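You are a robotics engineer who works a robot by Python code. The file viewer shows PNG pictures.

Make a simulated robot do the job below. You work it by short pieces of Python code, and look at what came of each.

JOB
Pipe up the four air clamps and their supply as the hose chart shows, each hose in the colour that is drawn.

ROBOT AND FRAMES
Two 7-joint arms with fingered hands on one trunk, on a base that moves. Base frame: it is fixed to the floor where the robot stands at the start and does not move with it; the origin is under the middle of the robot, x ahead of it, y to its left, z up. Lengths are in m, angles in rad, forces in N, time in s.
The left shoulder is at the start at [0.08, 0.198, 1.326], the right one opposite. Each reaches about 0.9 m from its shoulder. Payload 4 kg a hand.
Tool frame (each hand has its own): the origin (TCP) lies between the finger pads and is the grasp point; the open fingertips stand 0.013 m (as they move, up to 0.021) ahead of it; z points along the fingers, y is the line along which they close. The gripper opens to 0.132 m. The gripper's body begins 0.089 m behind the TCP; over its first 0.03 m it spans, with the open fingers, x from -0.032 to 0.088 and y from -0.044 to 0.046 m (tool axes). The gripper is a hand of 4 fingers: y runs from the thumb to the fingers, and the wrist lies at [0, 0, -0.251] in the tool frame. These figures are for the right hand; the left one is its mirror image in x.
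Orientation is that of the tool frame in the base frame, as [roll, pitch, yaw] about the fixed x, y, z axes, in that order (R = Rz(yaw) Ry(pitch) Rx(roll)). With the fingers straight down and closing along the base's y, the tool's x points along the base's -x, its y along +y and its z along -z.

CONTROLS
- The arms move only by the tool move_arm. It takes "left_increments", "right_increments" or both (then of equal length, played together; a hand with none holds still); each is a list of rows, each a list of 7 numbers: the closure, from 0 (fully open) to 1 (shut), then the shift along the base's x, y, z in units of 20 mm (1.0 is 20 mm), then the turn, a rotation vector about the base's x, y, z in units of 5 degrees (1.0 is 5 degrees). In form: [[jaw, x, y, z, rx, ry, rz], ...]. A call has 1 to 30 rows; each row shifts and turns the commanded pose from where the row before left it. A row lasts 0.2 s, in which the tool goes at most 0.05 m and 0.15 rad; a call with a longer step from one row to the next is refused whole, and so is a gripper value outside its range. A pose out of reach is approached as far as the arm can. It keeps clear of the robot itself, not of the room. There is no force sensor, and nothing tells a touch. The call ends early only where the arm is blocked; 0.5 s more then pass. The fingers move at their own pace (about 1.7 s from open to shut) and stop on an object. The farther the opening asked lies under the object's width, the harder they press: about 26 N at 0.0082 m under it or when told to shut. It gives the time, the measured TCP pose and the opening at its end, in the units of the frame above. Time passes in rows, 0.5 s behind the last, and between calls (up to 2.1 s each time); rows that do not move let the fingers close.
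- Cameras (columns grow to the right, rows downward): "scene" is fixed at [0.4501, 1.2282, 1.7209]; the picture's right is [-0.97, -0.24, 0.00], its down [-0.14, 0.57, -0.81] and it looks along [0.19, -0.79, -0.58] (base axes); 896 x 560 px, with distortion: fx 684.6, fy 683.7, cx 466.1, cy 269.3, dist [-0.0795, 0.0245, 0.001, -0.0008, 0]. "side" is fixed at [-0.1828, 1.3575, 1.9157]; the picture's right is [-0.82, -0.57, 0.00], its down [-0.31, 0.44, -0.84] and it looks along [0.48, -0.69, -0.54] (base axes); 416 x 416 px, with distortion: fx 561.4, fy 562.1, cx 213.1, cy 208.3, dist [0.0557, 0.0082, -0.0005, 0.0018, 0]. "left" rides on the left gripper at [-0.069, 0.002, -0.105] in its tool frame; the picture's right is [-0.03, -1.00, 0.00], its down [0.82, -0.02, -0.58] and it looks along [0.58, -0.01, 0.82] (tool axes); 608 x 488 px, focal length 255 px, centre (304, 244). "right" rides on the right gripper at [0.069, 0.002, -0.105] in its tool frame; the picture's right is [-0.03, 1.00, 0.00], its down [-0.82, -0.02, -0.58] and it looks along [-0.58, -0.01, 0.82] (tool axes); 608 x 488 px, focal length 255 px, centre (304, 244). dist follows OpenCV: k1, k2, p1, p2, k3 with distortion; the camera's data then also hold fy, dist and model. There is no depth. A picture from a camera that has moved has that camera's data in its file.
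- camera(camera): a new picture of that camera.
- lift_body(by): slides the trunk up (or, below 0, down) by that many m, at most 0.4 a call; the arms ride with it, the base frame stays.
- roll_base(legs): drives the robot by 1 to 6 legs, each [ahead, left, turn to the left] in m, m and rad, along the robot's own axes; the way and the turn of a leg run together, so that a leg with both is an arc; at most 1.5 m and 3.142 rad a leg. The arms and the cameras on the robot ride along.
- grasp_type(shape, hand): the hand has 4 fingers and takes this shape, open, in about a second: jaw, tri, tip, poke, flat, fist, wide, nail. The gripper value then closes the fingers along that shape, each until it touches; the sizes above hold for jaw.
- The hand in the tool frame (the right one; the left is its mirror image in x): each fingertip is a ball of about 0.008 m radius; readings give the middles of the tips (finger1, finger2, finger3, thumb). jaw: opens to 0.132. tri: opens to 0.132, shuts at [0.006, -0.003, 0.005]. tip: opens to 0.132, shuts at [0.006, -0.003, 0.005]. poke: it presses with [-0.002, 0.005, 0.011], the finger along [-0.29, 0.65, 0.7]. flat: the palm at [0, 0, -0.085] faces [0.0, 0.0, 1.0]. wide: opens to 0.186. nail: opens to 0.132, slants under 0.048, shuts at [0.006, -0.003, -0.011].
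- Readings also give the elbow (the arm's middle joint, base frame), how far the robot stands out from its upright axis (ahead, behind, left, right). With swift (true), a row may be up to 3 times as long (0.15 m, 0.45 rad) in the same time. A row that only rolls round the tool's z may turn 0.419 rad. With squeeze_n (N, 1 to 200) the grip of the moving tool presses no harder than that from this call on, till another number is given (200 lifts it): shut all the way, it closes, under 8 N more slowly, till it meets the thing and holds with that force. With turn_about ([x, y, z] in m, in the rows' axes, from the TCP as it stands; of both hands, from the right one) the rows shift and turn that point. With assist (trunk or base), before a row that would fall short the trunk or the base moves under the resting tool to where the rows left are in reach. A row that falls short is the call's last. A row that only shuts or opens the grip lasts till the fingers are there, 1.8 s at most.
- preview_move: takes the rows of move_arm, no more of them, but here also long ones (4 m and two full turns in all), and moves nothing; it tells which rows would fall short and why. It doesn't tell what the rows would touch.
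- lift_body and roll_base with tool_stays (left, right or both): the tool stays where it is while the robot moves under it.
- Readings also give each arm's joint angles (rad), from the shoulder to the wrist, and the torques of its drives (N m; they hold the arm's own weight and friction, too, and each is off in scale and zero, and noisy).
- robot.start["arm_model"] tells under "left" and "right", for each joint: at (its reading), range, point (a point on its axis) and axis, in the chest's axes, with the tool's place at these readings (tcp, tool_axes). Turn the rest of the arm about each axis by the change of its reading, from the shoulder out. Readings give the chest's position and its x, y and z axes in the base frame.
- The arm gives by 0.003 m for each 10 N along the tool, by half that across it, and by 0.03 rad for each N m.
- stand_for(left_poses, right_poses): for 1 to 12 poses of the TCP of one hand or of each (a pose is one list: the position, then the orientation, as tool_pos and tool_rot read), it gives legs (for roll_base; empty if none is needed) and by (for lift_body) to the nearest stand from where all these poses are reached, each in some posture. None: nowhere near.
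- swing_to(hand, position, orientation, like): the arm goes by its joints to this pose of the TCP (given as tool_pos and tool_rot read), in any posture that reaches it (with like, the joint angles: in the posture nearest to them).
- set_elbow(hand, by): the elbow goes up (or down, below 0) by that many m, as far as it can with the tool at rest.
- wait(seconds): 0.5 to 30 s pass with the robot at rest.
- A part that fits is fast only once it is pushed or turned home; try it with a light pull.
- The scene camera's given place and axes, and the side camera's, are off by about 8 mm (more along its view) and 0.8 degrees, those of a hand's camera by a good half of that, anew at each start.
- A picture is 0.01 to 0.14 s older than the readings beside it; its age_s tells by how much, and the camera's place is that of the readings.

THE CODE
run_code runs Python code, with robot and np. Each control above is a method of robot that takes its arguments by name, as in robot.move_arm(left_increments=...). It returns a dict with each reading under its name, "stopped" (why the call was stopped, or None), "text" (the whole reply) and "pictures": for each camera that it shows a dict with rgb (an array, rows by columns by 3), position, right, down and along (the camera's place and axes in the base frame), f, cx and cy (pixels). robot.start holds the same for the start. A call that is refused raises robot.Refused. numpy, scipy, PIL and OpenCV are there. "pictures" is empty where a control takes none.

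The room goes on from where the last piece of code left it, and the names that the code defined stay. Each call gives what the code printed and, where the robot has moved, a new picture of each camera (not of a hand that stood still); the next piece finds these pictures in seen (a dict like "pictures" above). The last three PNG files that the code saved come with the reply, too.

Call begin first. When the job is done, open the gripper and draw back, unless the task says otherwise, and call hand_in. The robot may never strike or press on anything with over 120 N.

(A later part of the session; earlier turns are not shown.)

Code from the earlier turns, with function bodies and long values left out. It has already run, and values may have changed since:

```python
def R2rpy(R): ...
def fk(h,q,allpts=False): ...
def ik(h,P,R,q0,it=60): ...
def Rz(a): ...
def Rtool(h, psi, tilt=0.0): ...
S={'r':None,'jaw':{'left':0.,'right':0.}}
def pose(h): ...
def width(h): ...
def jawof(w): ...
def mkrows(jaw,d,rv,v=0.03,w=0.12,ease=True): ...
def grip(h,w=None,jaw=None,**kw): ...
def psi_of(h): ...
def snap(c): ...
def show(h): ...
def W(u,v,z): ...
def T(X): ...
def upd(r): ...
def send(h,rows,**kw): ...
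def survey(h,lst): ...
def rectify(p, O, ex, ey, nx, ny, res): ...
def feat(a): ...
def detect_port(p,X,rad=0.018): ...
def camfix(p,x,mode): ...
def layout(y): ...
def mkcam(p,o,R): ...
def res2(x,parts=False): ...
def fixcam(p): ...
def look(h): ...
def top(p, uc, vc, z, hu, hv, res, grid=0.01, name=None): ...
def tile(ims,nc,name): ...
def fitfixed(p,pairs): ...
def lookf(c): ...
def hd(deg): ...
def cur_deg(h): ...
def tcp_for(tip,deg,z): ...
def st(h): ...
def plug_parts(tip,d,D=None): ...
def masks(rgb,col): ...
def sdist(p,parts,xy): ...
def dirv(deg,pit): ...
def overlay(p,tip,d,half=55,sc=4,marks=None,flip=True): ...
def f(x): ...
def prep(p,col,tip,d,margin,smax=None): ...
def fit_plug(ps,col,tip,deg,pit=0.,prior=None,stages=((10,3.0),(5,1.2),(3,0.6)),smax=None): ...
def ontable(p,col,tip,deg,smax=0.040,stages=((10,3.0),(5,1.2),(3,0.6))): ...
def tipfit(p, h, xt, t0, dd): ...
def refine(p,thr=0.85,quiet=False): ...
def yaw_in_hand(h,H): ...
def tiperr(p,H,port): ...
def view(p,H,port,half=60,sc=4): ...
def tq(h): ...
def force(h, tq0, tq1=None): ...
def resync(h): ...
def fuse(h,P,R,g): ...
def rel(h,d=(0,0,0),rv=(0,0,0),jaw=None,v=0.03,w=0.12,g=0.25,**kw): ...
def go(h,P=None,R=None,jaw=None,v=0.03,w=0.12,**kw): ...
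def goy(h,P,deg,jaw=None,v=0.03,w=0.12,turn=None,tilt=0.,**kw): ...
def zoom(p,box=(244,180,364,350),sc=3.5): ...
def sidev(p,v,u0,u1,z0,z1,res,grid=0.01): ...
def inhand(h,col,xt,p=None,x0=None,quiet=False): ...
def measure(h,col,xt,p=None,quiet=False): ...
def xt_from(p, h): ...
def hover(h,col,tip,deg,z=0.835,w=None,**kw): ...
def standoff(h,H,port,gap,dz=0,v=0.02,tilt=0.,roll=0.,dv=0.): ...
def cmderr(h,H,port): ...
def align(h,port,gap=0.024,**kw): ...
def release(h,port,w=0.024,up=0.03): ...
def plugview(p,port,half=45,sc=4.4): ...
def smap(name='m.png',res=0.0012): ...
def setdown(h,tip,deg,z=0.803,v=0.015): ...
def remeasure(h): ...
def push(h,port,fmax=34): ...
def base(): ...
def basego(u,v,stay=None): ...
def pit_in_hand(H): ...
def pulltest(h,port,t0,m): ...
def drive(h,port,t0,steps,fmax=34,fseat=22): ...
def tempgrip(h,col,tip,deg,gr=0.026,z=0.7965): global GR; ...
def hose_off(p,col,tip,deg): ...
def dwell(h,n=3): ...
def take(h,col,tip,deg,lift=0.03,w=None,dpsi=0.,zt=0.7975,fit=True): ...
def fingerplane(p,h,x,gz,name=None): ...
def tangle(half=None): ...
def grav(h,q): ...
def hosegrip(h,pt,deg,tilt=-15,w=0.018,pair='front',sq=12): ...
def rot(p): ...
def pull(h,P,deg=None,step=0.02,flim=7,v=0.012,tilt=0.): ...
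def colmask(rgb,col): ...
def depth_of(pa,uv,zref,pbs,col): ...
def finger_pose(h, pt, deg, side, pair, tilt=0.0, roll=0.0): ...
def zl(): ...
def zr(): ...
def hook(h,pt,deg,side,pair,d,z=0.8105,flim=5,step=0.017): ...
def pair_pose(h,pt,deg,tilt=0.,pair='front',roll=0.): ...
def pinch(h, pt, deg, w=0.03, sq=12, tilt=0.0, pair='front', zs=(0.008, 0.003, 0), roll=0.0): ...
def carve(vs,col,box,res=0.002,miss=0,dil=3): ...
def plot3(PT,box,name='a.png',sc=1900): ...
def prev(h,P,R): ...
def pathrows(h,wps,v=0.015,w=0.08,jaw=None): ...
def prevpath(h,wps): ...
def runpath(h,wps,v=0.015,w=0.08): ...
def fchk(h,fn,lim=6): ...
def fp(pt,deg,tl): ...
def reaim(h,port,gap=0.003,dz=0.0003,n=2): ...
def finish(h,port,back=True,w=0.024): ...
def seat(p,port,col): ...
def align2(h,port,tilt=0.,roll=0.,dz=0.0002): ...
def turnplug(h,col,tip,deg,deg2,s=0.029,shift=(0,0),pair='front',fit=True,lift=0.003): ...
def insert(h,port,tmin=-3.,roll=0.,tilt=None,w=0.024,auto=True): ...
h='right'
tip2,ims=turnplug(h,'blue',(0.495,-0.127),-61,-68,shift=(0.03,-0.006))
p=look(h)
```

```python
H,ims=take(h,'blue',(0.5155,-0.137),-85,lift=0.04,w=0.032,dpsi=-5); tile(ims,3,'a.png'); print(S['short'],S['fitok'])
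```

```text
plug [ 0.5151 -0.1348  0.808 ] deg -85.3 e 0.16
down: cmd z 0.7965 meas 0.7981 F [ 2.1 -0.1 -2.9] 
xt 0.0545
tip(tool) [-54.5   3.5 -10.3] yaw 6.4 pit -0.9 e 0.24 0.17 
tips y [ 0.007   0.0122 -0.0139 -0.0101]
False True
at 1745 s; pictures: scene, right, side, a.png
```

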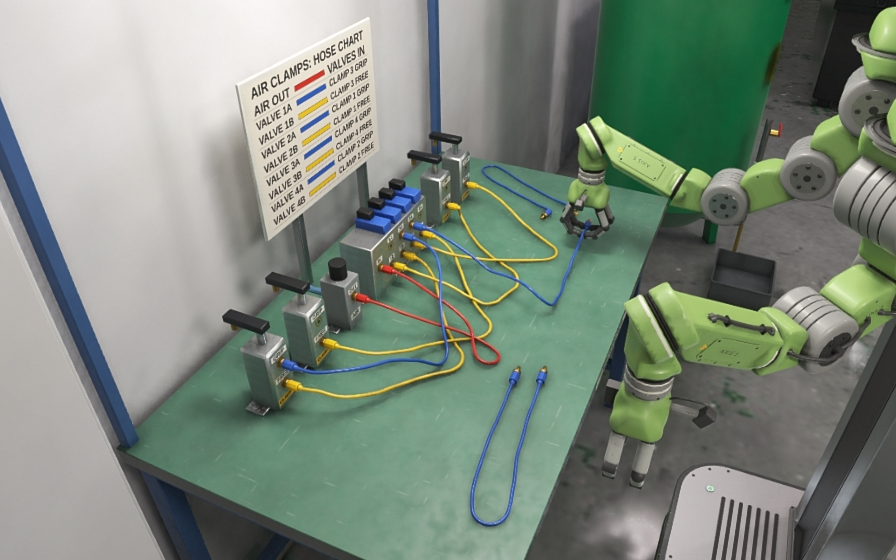

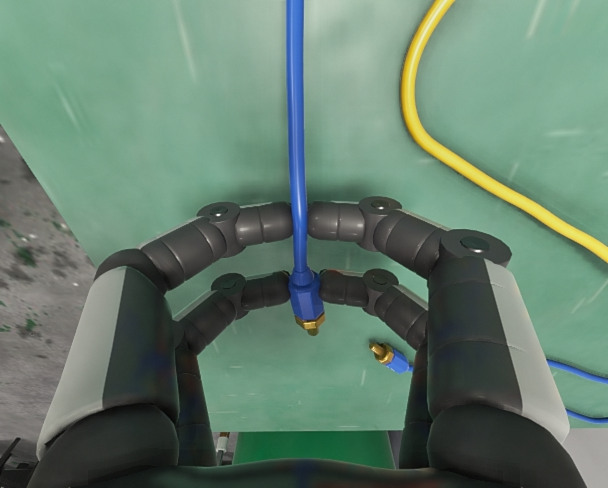

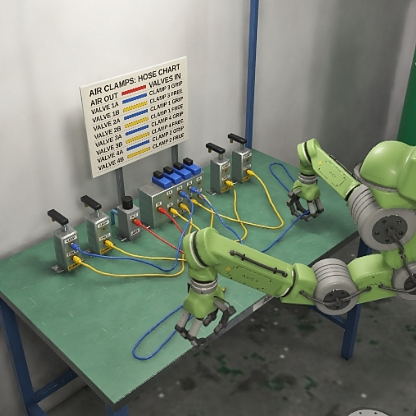

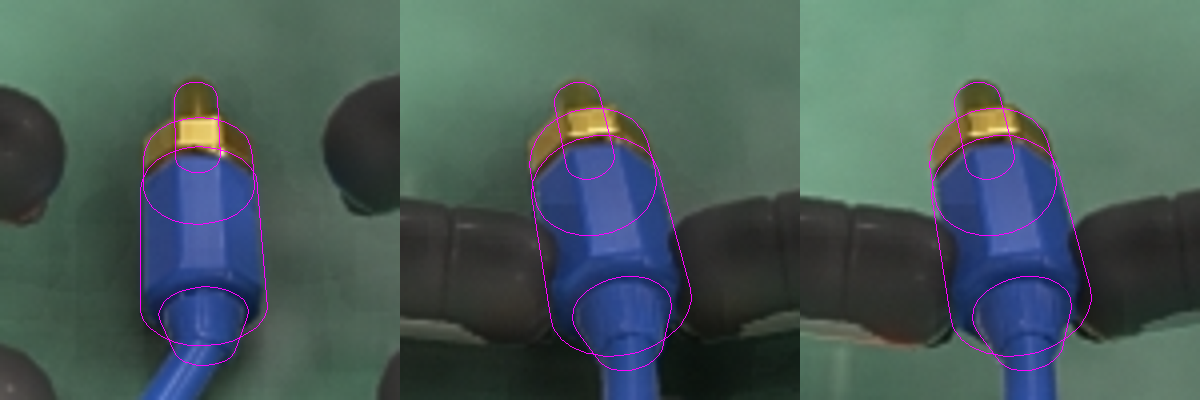

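```python
runpath(h,[((0.53,-0.09,0.90),-70,0),((0.57,-0.11,0.915),-30,0),((0.60,-0.12,0.915),0,0)],v=0.015); print(S['short'])
basego(0.22,-0.03,stay='right'); st('left'); st(h)
goy(h,W(0.69,-0.115,0.90),0,v=0.015)
o,p=remeasure(h); o.save('a.png'); print(S['fitok'])
```

```text
False
base [ 0.219 -0.023  0.003] chest z 1.2904
left uvz [0.5483 0.443  0.9619] deg 0.0 zax [ 0.001  -0.0016 -1.    ] w 0.0284 q [0.827, -0.538, 1.635, 0.963, 1.854, 2.857, -0.552]
right uvz [ 0.6021 -0.1175  0.9152] deg 0.0 zax [ 0.002   0.0026 -1.    ] w 0.0072 q [-0.332, -0.672, 1.372, 1.367, 1.831, 2.88, 0.595]
tip(tool) [-54.5   2.4 -10.2] yaw 3.8 pit -1.0 e 0.26 0.19 
tips y [ 0.007   0.0122 -0.0139 -0.0101]
True
at 1762 s; pictures: scene, right, left, side, a.png
```

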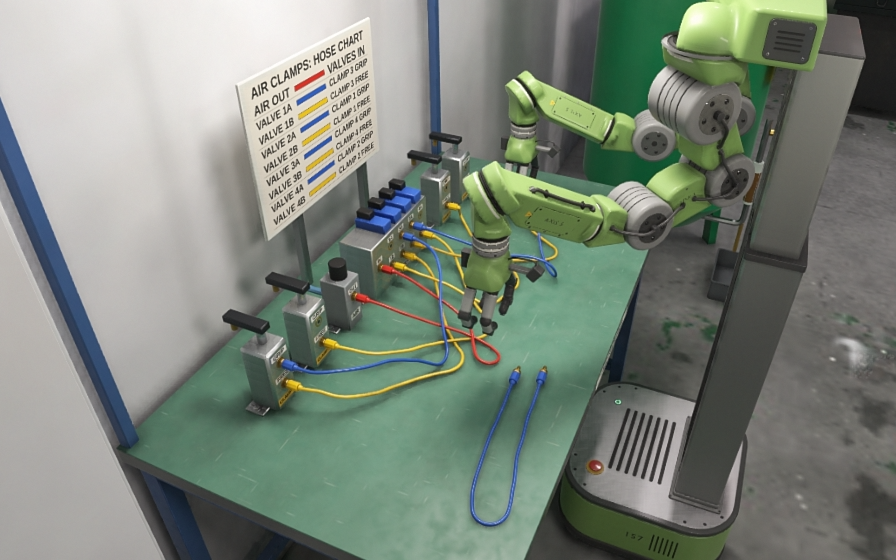

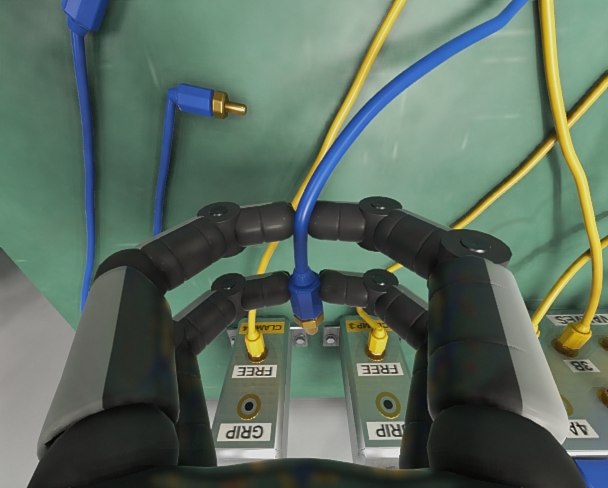

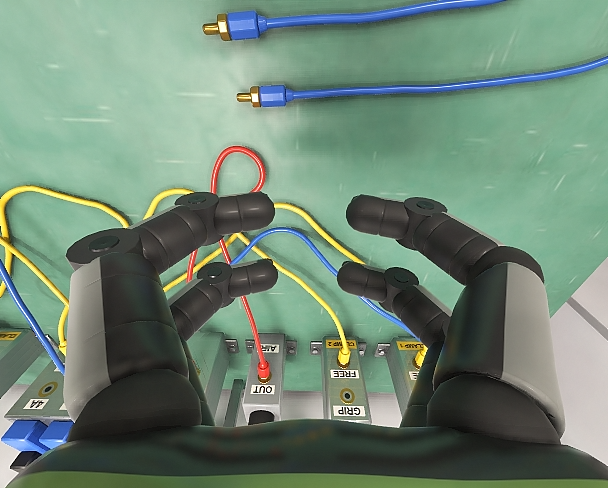

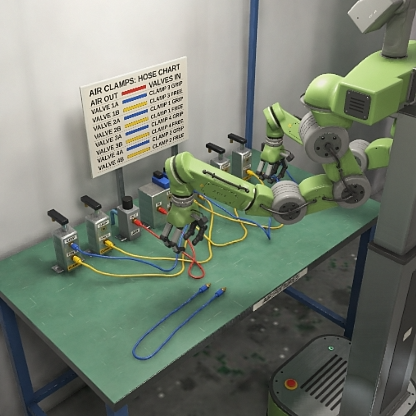

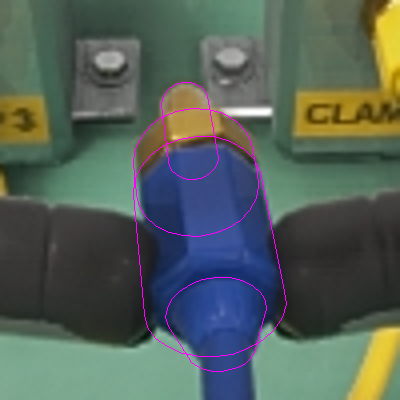

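```python
goy(h,W(0.73,-0.215,0.895),-3,v=0.015)
o,p=remeasure(h); print(S['fitok'])
if S['fitok']:
    ok,ims=insert(h,'C4G',tmin=-2); tile([o]+ims,3,'a.png')
else: o.save('a.png')
```

```text
tip(tool) [-54.5   2.5 -10.3] yaw 3.5 pit -0.8 e 0.21 0.17 
tips y [ 0.007   0.0122 -0.0139 -0.0101]
True
tilt 0.3
err [-22.2  -0.2   0.5]; err [-10.7  -1.2  -1. ]; err [-4.4  0.2  0.5]; 
2/1.7:2(-0,-1) 5/4.1:4(-1,-1) 8/6.1:5(-1,-0) 11/7.2:10(-0,-2) 14/9.4:14(-0,-1) 16/10.1:16(0,-1) 18/13.0:12(-0,-1) SNAP 20/13.7:17(-1,-1) 22/13.9:21(0,-1)
pull: cmd 9.4 depth 12.9 F [-8.7 -1.6  1.9]
C4G OK
at 1783 s; pictures: scene, right, side, a.png
```

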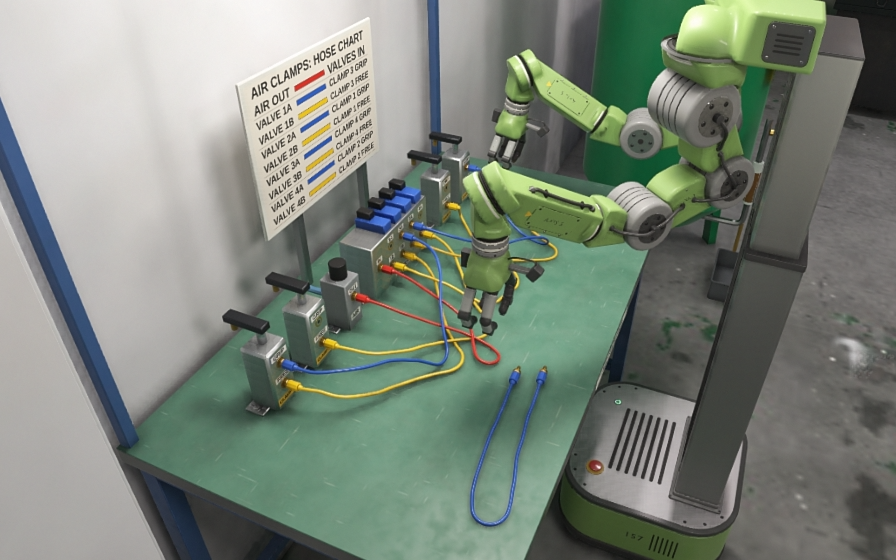

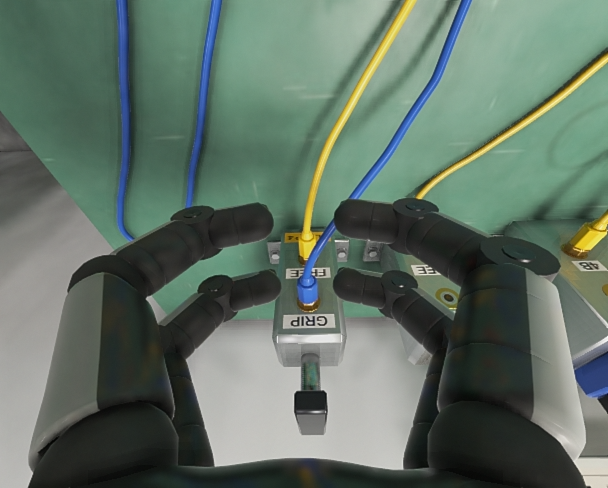

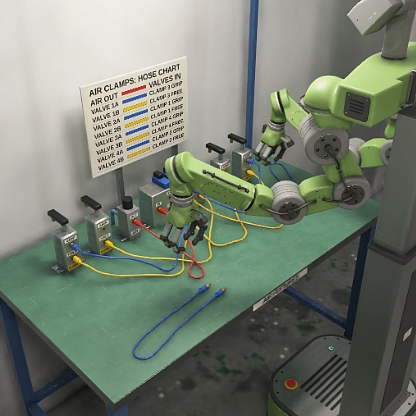

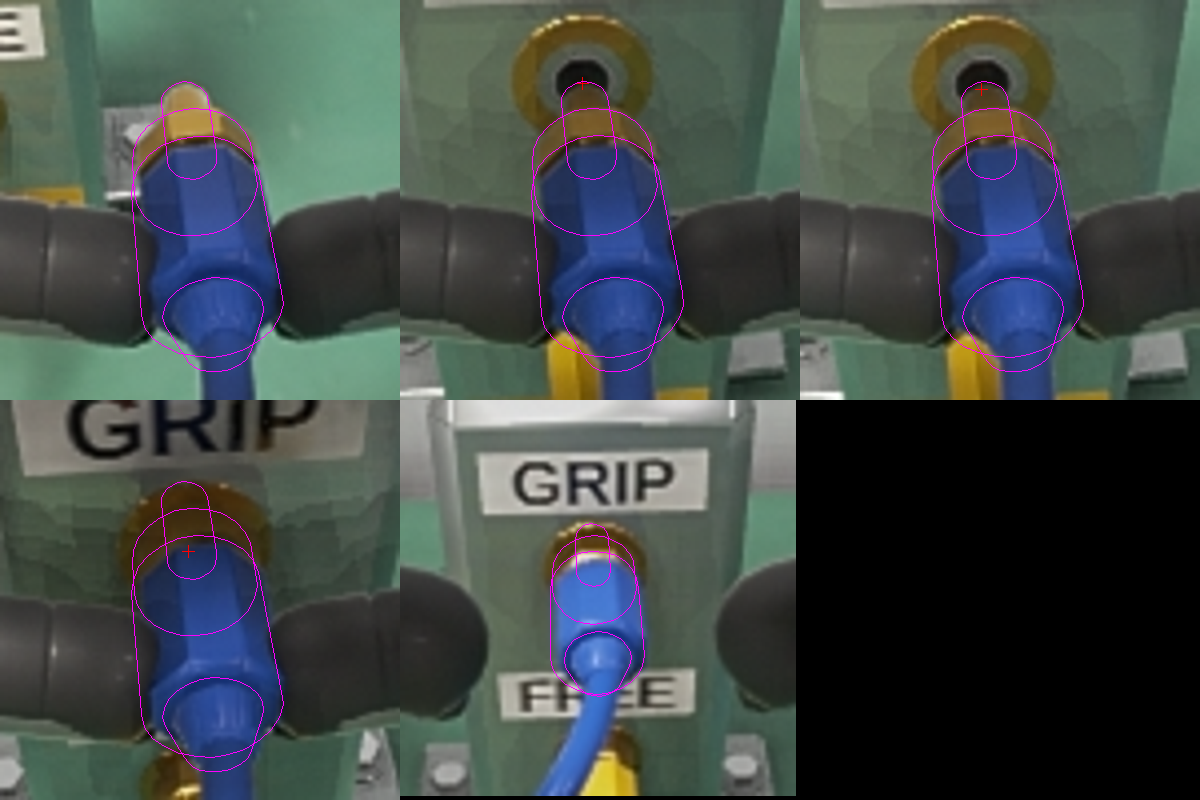

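```python
goy(h,W(0.70,-0.20,0.96),20,v=0.02)
basego(0.10,0.03,stay='left'); st(h)
goy(h,W(0.60,-0.22,0.93),90,v=0.025,jaw=0.0); st(h); p=look(h); top(p,0.62,-0.19,0.806,0.12,0.15,0.0004,0.02,'a.png')
print(prevpath(h,[((0.62,-0.2,0.85),90,0),((0.62,-0.2,0.81),130,0),((0.62,-0.2,0.81),150,0),((0.62,-0.2,0.81),165,0)]))
print([j['range'] for j in robot.start['arm_model']['right']['joints']] if 'joints' in robot.start['arm_model']['right'] else robot.start['arm_model']['right'].keys())
```

```text
base [0.102 0.028 0.006] chest z 1.2978
right uvz [ 0.5838 -0.1481  0.9601] deg 19.8 zax [-0.0059  0.0017 -1.    ] w 0.0246 q [-0.049, -0.372, 1.571, 0.82, 1.97, 2.726, 0.108]
right uvz [ 0.6003 -0.2188  0.9321] deg 89.7 zax [-0.0046  0.     -1.    ] w 0.1312 q [0.126, -0.316, 1.569, 0.677, 2.154, 2.505, -1.105]
every row is in reach
dict_keys(['at', 'range', 'point', 'axis', 'slides', 'tcp', 'tool_axes'])
at 1791 s; pictures: scene, right, side, a.png
```

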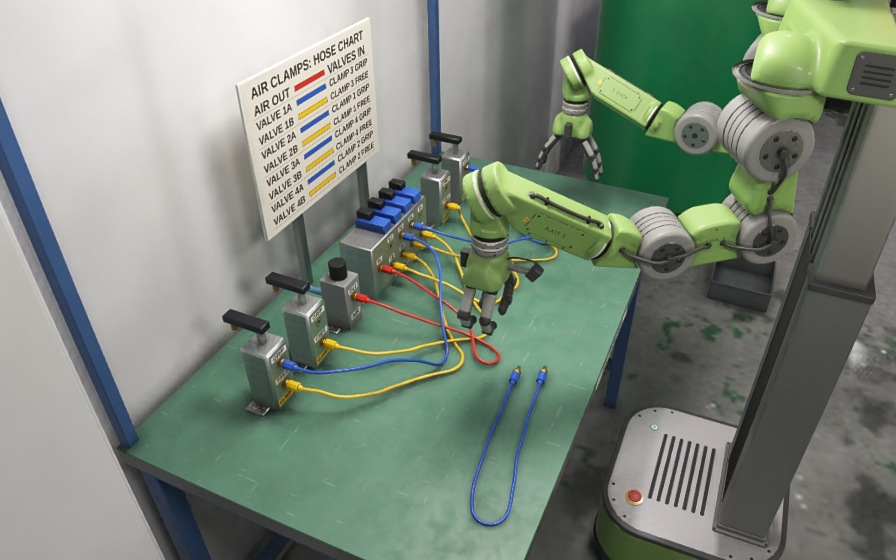

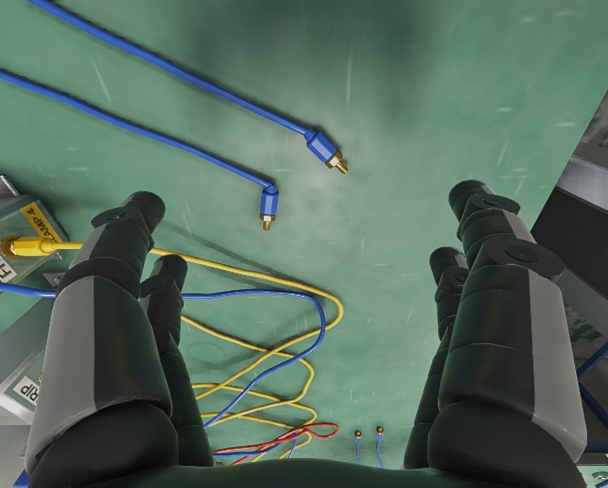

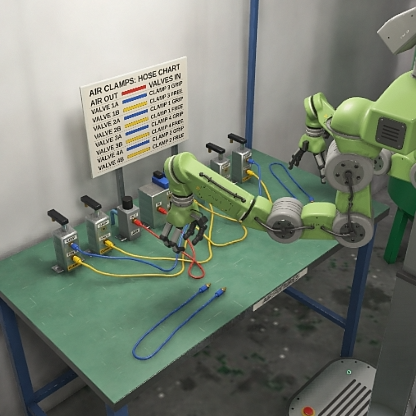

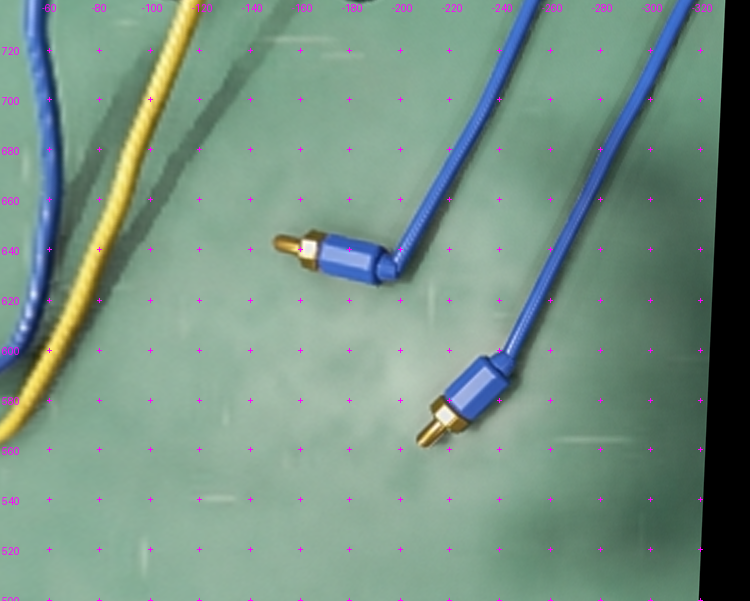

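```python
goy(h,tcp_for((0.643,-0.151),77,0.87),77,jaw=jawof(0.034))
tip2,ims=turnplug(h,'blue',(0.643,-0.151),77,140,shift=(0.0,0.012)); print(tip2,S['short']); tile(ims,2,'a.png')
goy(h,tcp_for(tip2,140,0.85),140,v=0.015); p=look(h); top(p,0.63,-0.18,0.806,0.07,0.09,0.00025,0.01,'b.png'); st(h)
```

```text
plug [ 0.6424 -0.1535  0.808 ] deg 77.3 e 0.16
z 0.809 [ 0.1  0.3 -1.8] gaps rear/front 0.0128 0.0271
[ 0.595  -0.1574] False
right uvz [ 0.6342 -0.1915  0.8497] deg 140.1 zax [-0.0022  0.0052 -1.    ] w 0.03 q [0.056, -0.143, 1.264, 0.625, 2.388, 2.169, -1.682]
at 1808 s; pictures: scene, right, side, a.png, b.png
```

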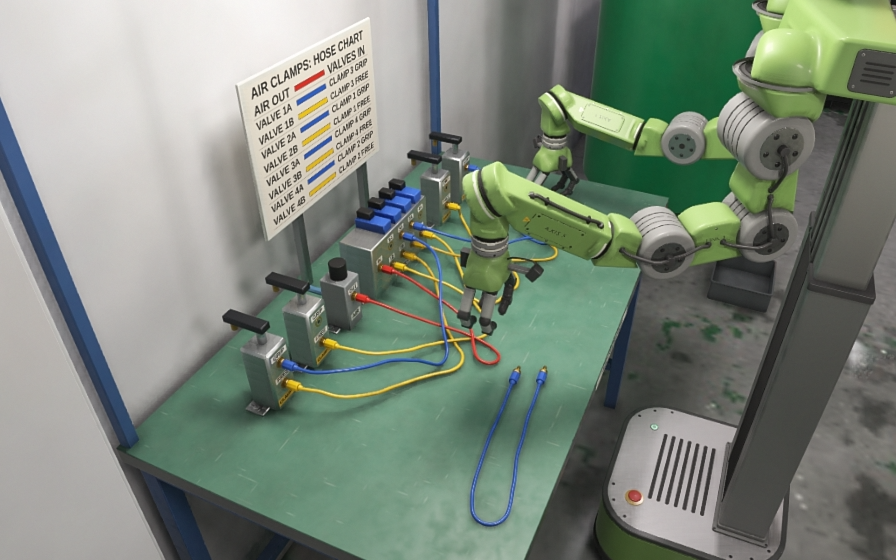

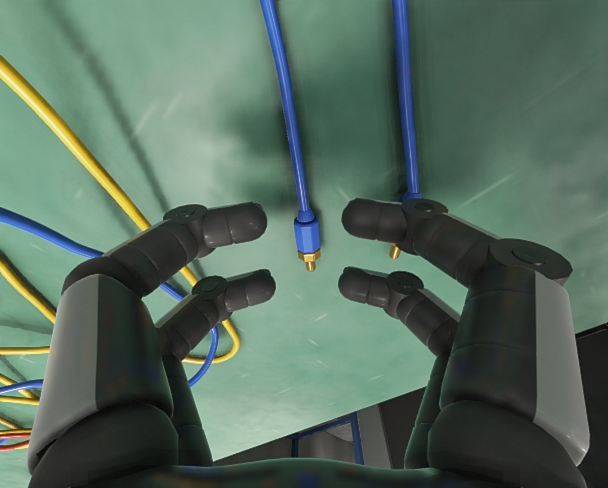

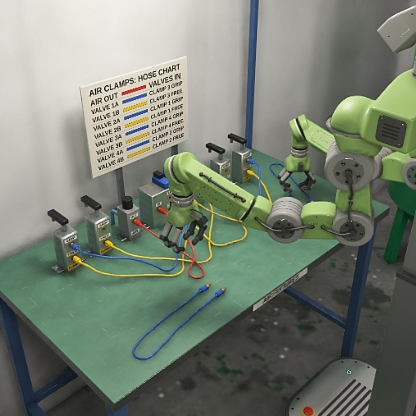

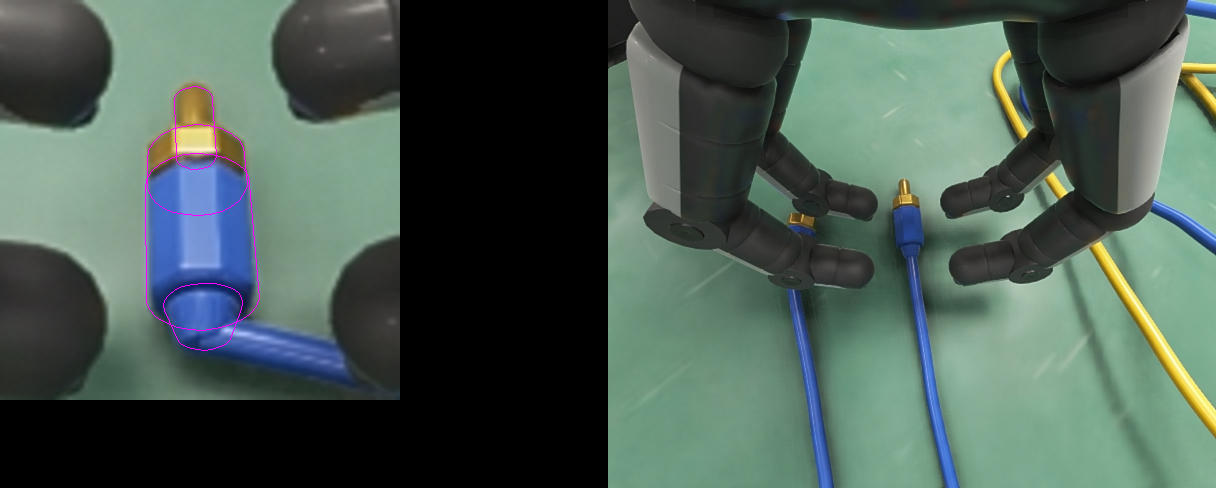

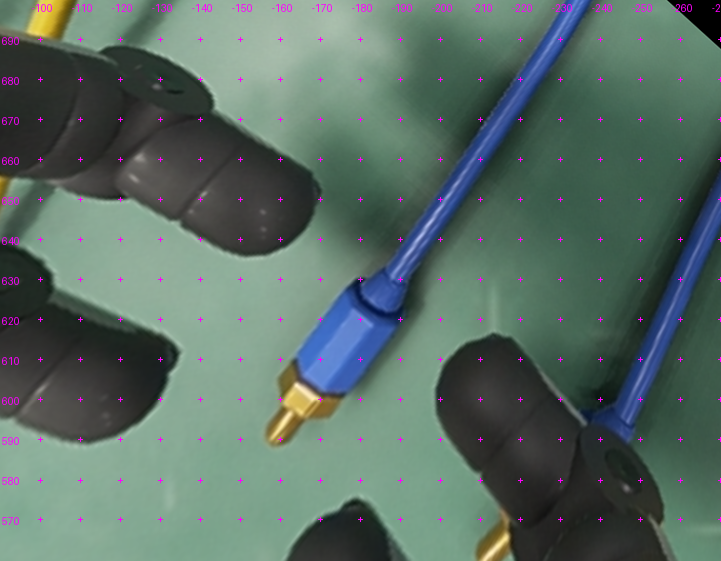

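```python
H,ims=take(h,'blue',(0.591,-0.159),143,lift=0.04,w=0.028); tile(ims,3,'a.png'); print(S['short'],S['fitok'])
```

```text
plug [ 0.593  -0.1605  0.808 ] deg 143.4 e 0.16
down: cmd z 0.7965 meas 0.7965 F [ 2.1  0.3 -4.5] 
xt 0.0549
tip(tool) [-54.9   1.5 -10.8] yaw 2.0 pit -0.0 e 0.22 0.09 
tips y [ 0.0074  0.012  -0.0132 -0.0099]
False True
at 1816 s; pictures: scene, right, side, a.png
```

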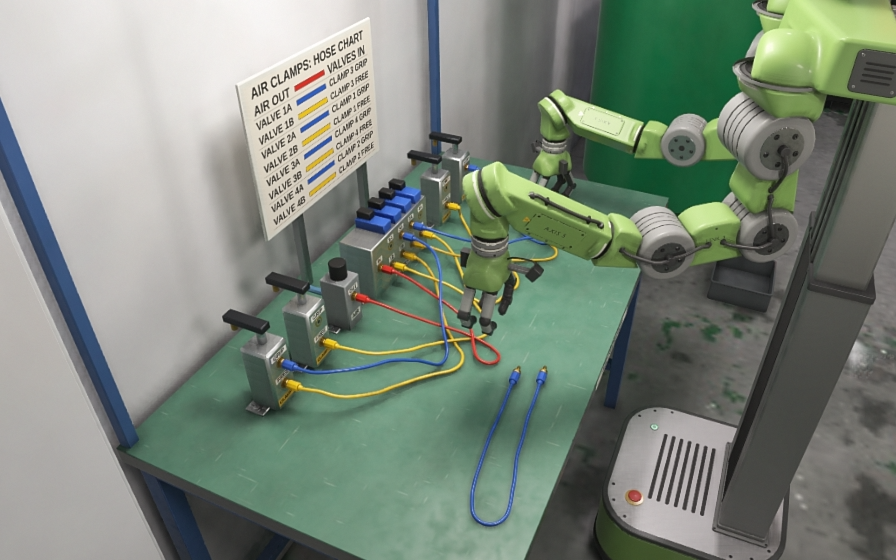

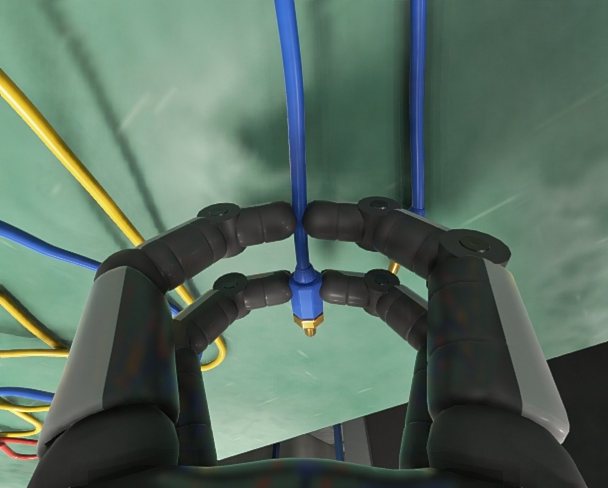

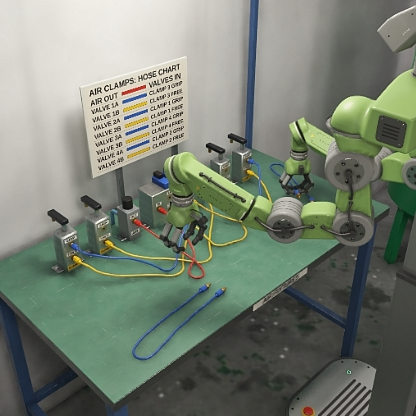

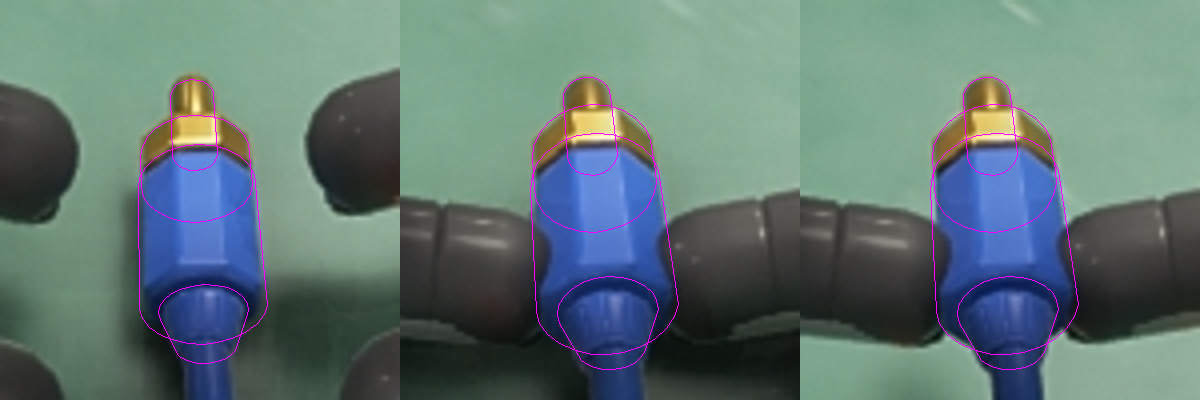

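```python
print(prevpath('left',[((0.40,0.55,0.97),10,0),((0.26,0.62,0.97),20,0)]))
runpath('left',[((0.40,0.55,0.97),10,0),((0.26,0.62,0.97),20,0)],v=0.03); print(S['short'])
runpath(h,[((0.65,-0.19,0.90),130,0),((0.68,-0.16,0.935),95,0),((0.70,-0.12,0.945),55,0)],v=0.012); print(S['short']); st(h); smap()
```

```text
every row is in reach
False
False
right uvz [ 0.6999 -0.12    0.9447] deg 55.1 zax [ 0.0012 -0.0045 -1.    ] w 0.0056 q [-0.093, 0.297, 0.956, 0.716, 2.087, 2.583, -0.344]
at 1824 s; pictures: scene, right, left, side, m.png
```

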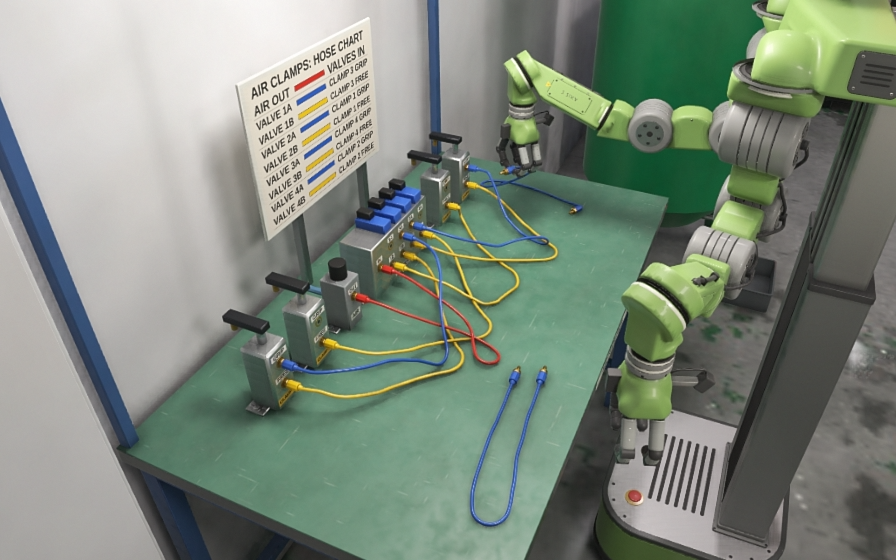

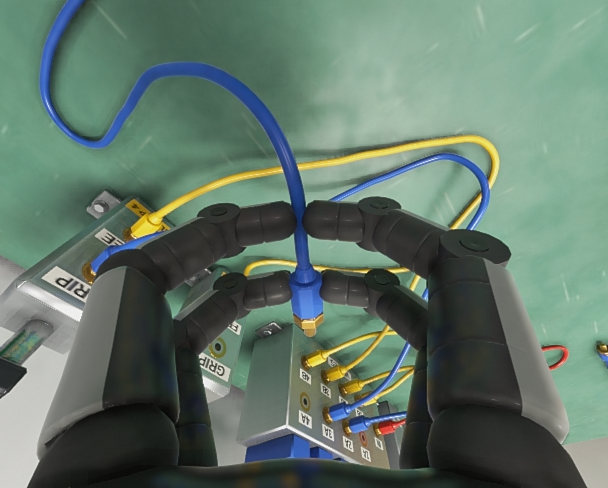

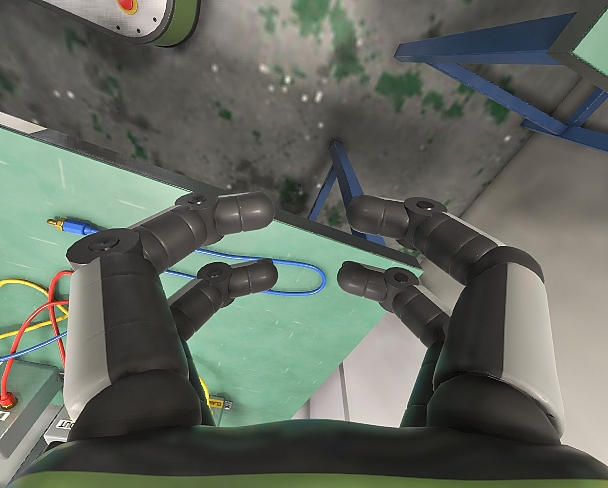

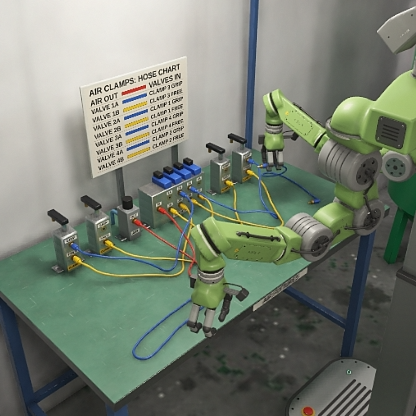

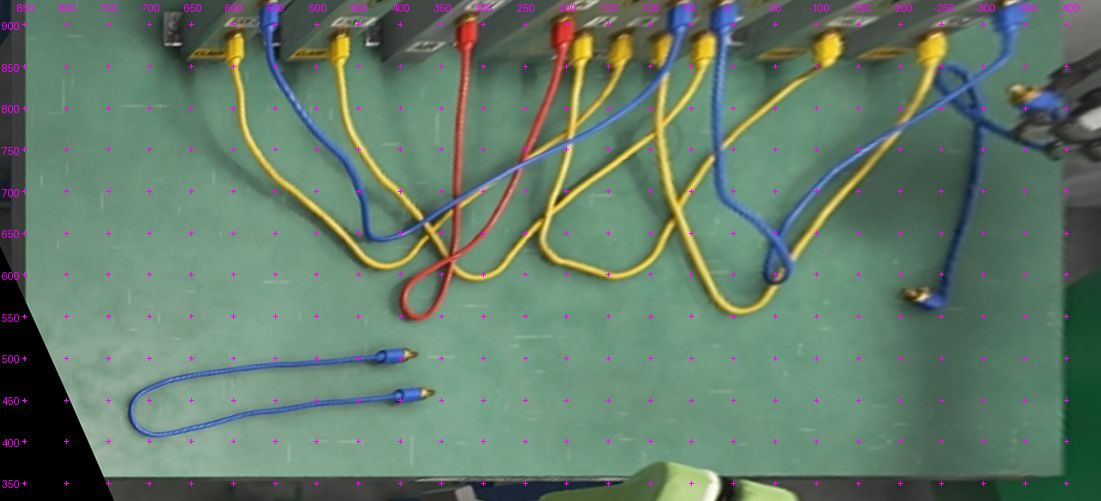

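```python
runpath(h,[((0.68,-0.08,0.945),25,0),((0.68,-0.04,0.935),0,0)],v=0.012); print(S['short'])
basego(0.22,0.08,stay='right'); st('left')
goy(h,W(0.72,0.015,0.905),0,v=0.012)
o,p=remeasure(h); o.save('a.png'); print(S['fitok']); smap()
```

```text
False
base [0.221 0.074 0.   ] chest z 1.3021
left uvz [0.3768 0.6707 0.9715] deg 20.0 zax [ 0.0023  0.0025 -1.    ] w 0.0284 q [1.377, -0.344, 1.546, 0.841, 1.925, 2.779, -0.679]
tip(tool) [-54.9   1.4 -10.9] yaw 2.3 pit 0.1 e 0.23 0.09 
tips y [ 0.0074  0.0124 -0.0132 -0.0097]
True
at 1833 s; pictures: scene, right, left, side, a.png, m.png
```

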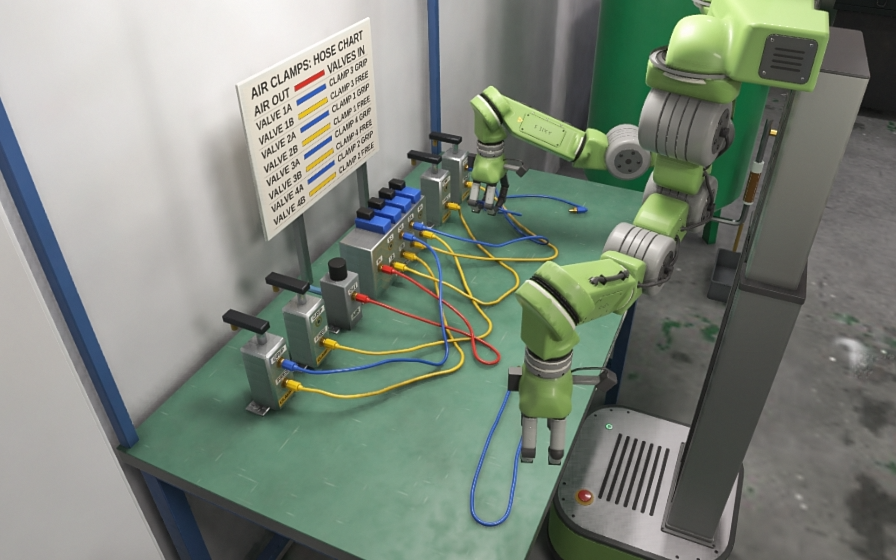

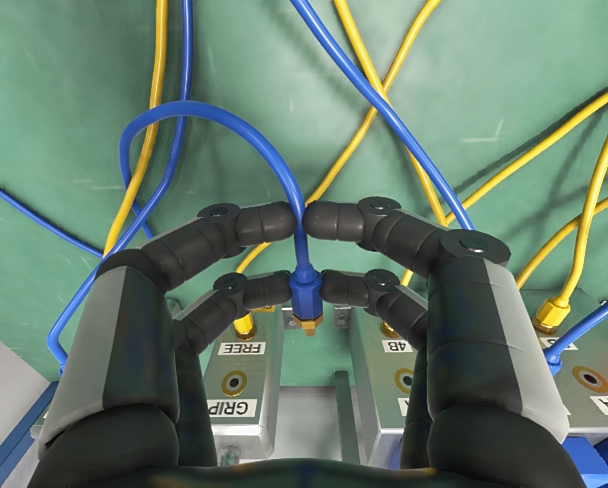

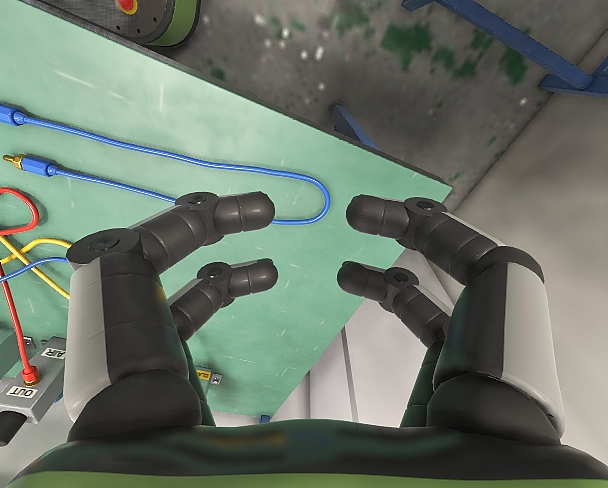

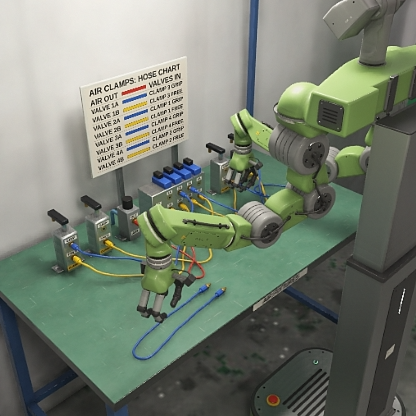

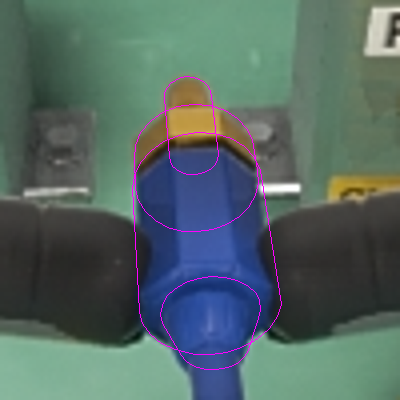

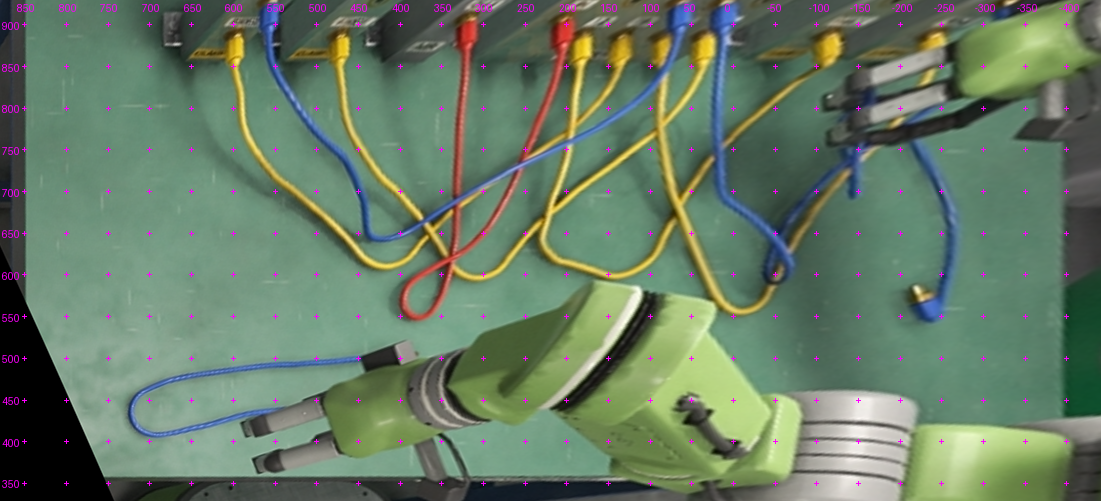

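```python
ok,ims=insert(h,'C3G',tmin=-2); tile(ims,2,'a.png'); smap()
```

```text
tilt -0.6
err [-22.3   0.6   0.5]; err [-9.2  0.4 -0.7]; err [-4.8 -0.9  0.1]; 
2/2.3:-0(-0,1) 5/3.5:3(-0,-0) 8/5.3:5(-0,0) 11/8.8:7(-1,1) 14/9.5:11(-0,-1) 16/9.5:13(0,0) 18/13.5:11(-0,1) SNAP 20/14.7:14(1,-0) 22/15.0:18(1,-0)
pull: cmd 10.5 depth 12.9 F [-5.7 -1.   2.6]
C3G OK
at 1852 s; pictures: scene, right, side, a.png, m.png
```

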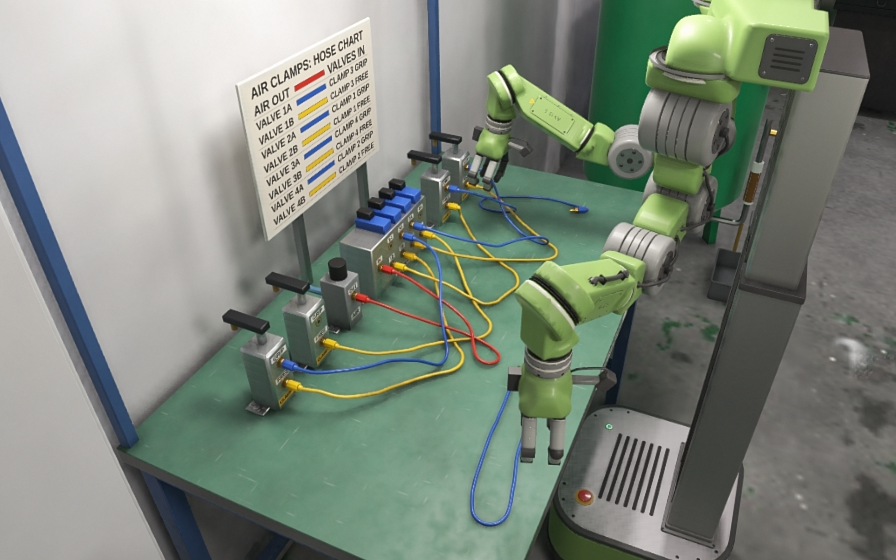

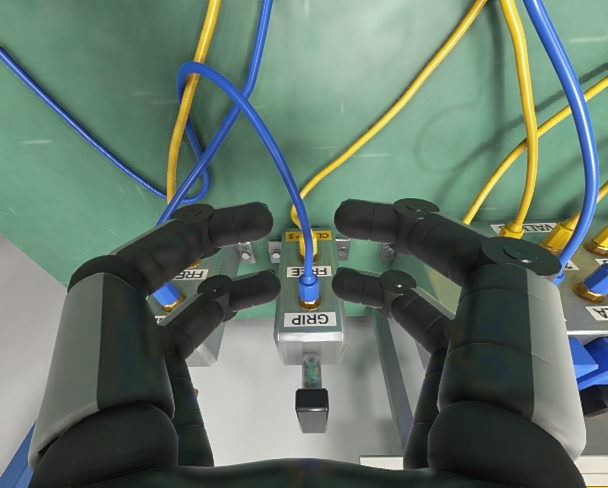

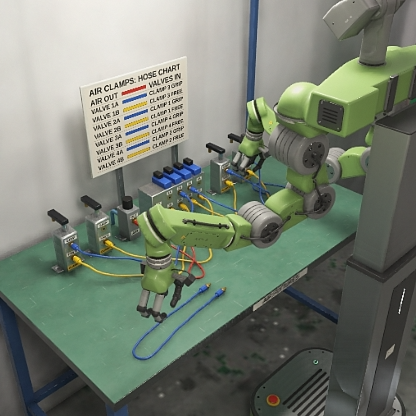

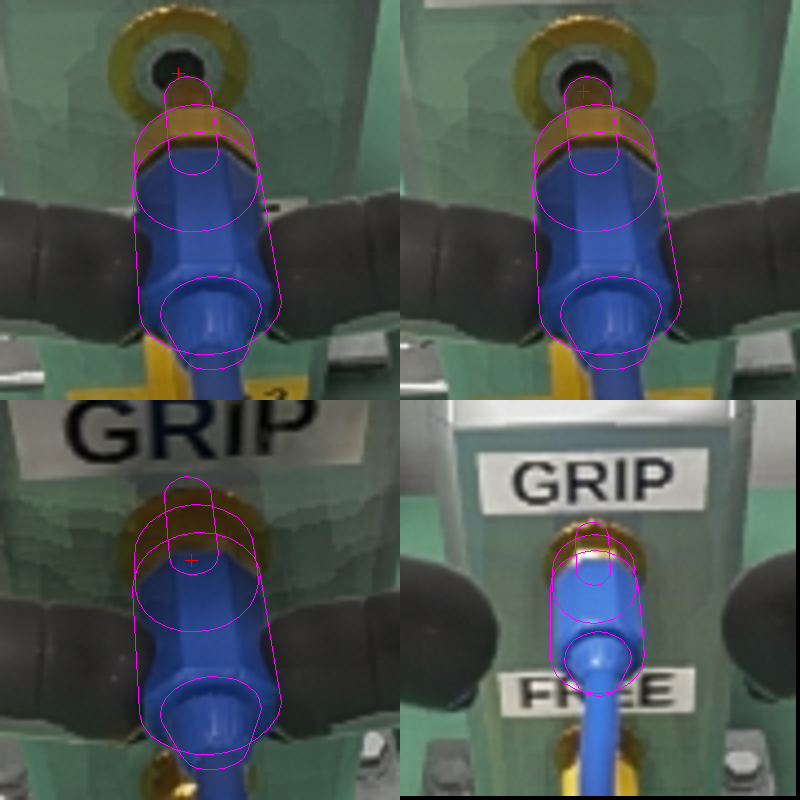

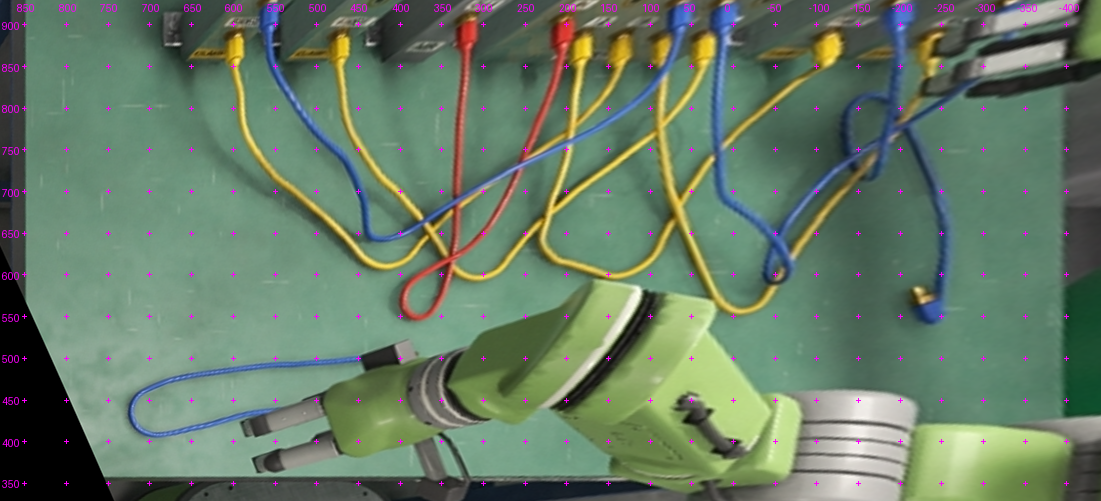

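```python
goy(h,W(0.70,-0.10,0.97),10,v=0.02)
basego(0.04,0.03); st(h); st('left')
goy(h,W(0.55,-0.25,0.92),60,v=0.025,jaw=0.0); st(h); p=look(h); top(p,0.60,-0.23,0.806,0.10,0.10,0.0003,0.02,'a.png')
```

```text
base [0.042 0.031 0.006] chest z 1.314
right uvz [ 0.5249 -0.1422  0.9697] deg 10.2 zax [-0.0017 -0.0019 -1.    ] w 0.025 q [-0.045, -0.356, 1.484, 0.913, 1.925, 2.775, 0.229]
left uvz [0.2008 0.6277 0.9696] deg 20.1 zax [-0.0011  0.0002 -1.    ] w 0.0284 q [1.375, -0.337, 1.485, 0.885, 1.951, 2.749, -0.651]
(pose off by [-3.6 -1.7  0.4] mm)
right uvz [ 0.5464 -0.2517  0.9204] deg 59.9 zax [-0.0027  0.0004 -1.    ] w 0.1303 q [0.211, -0.23, 1.367, 0.749, 2.224, 2.412, -0.6]
at 1857 s; pictures: scene, right, left, side, a.png
```

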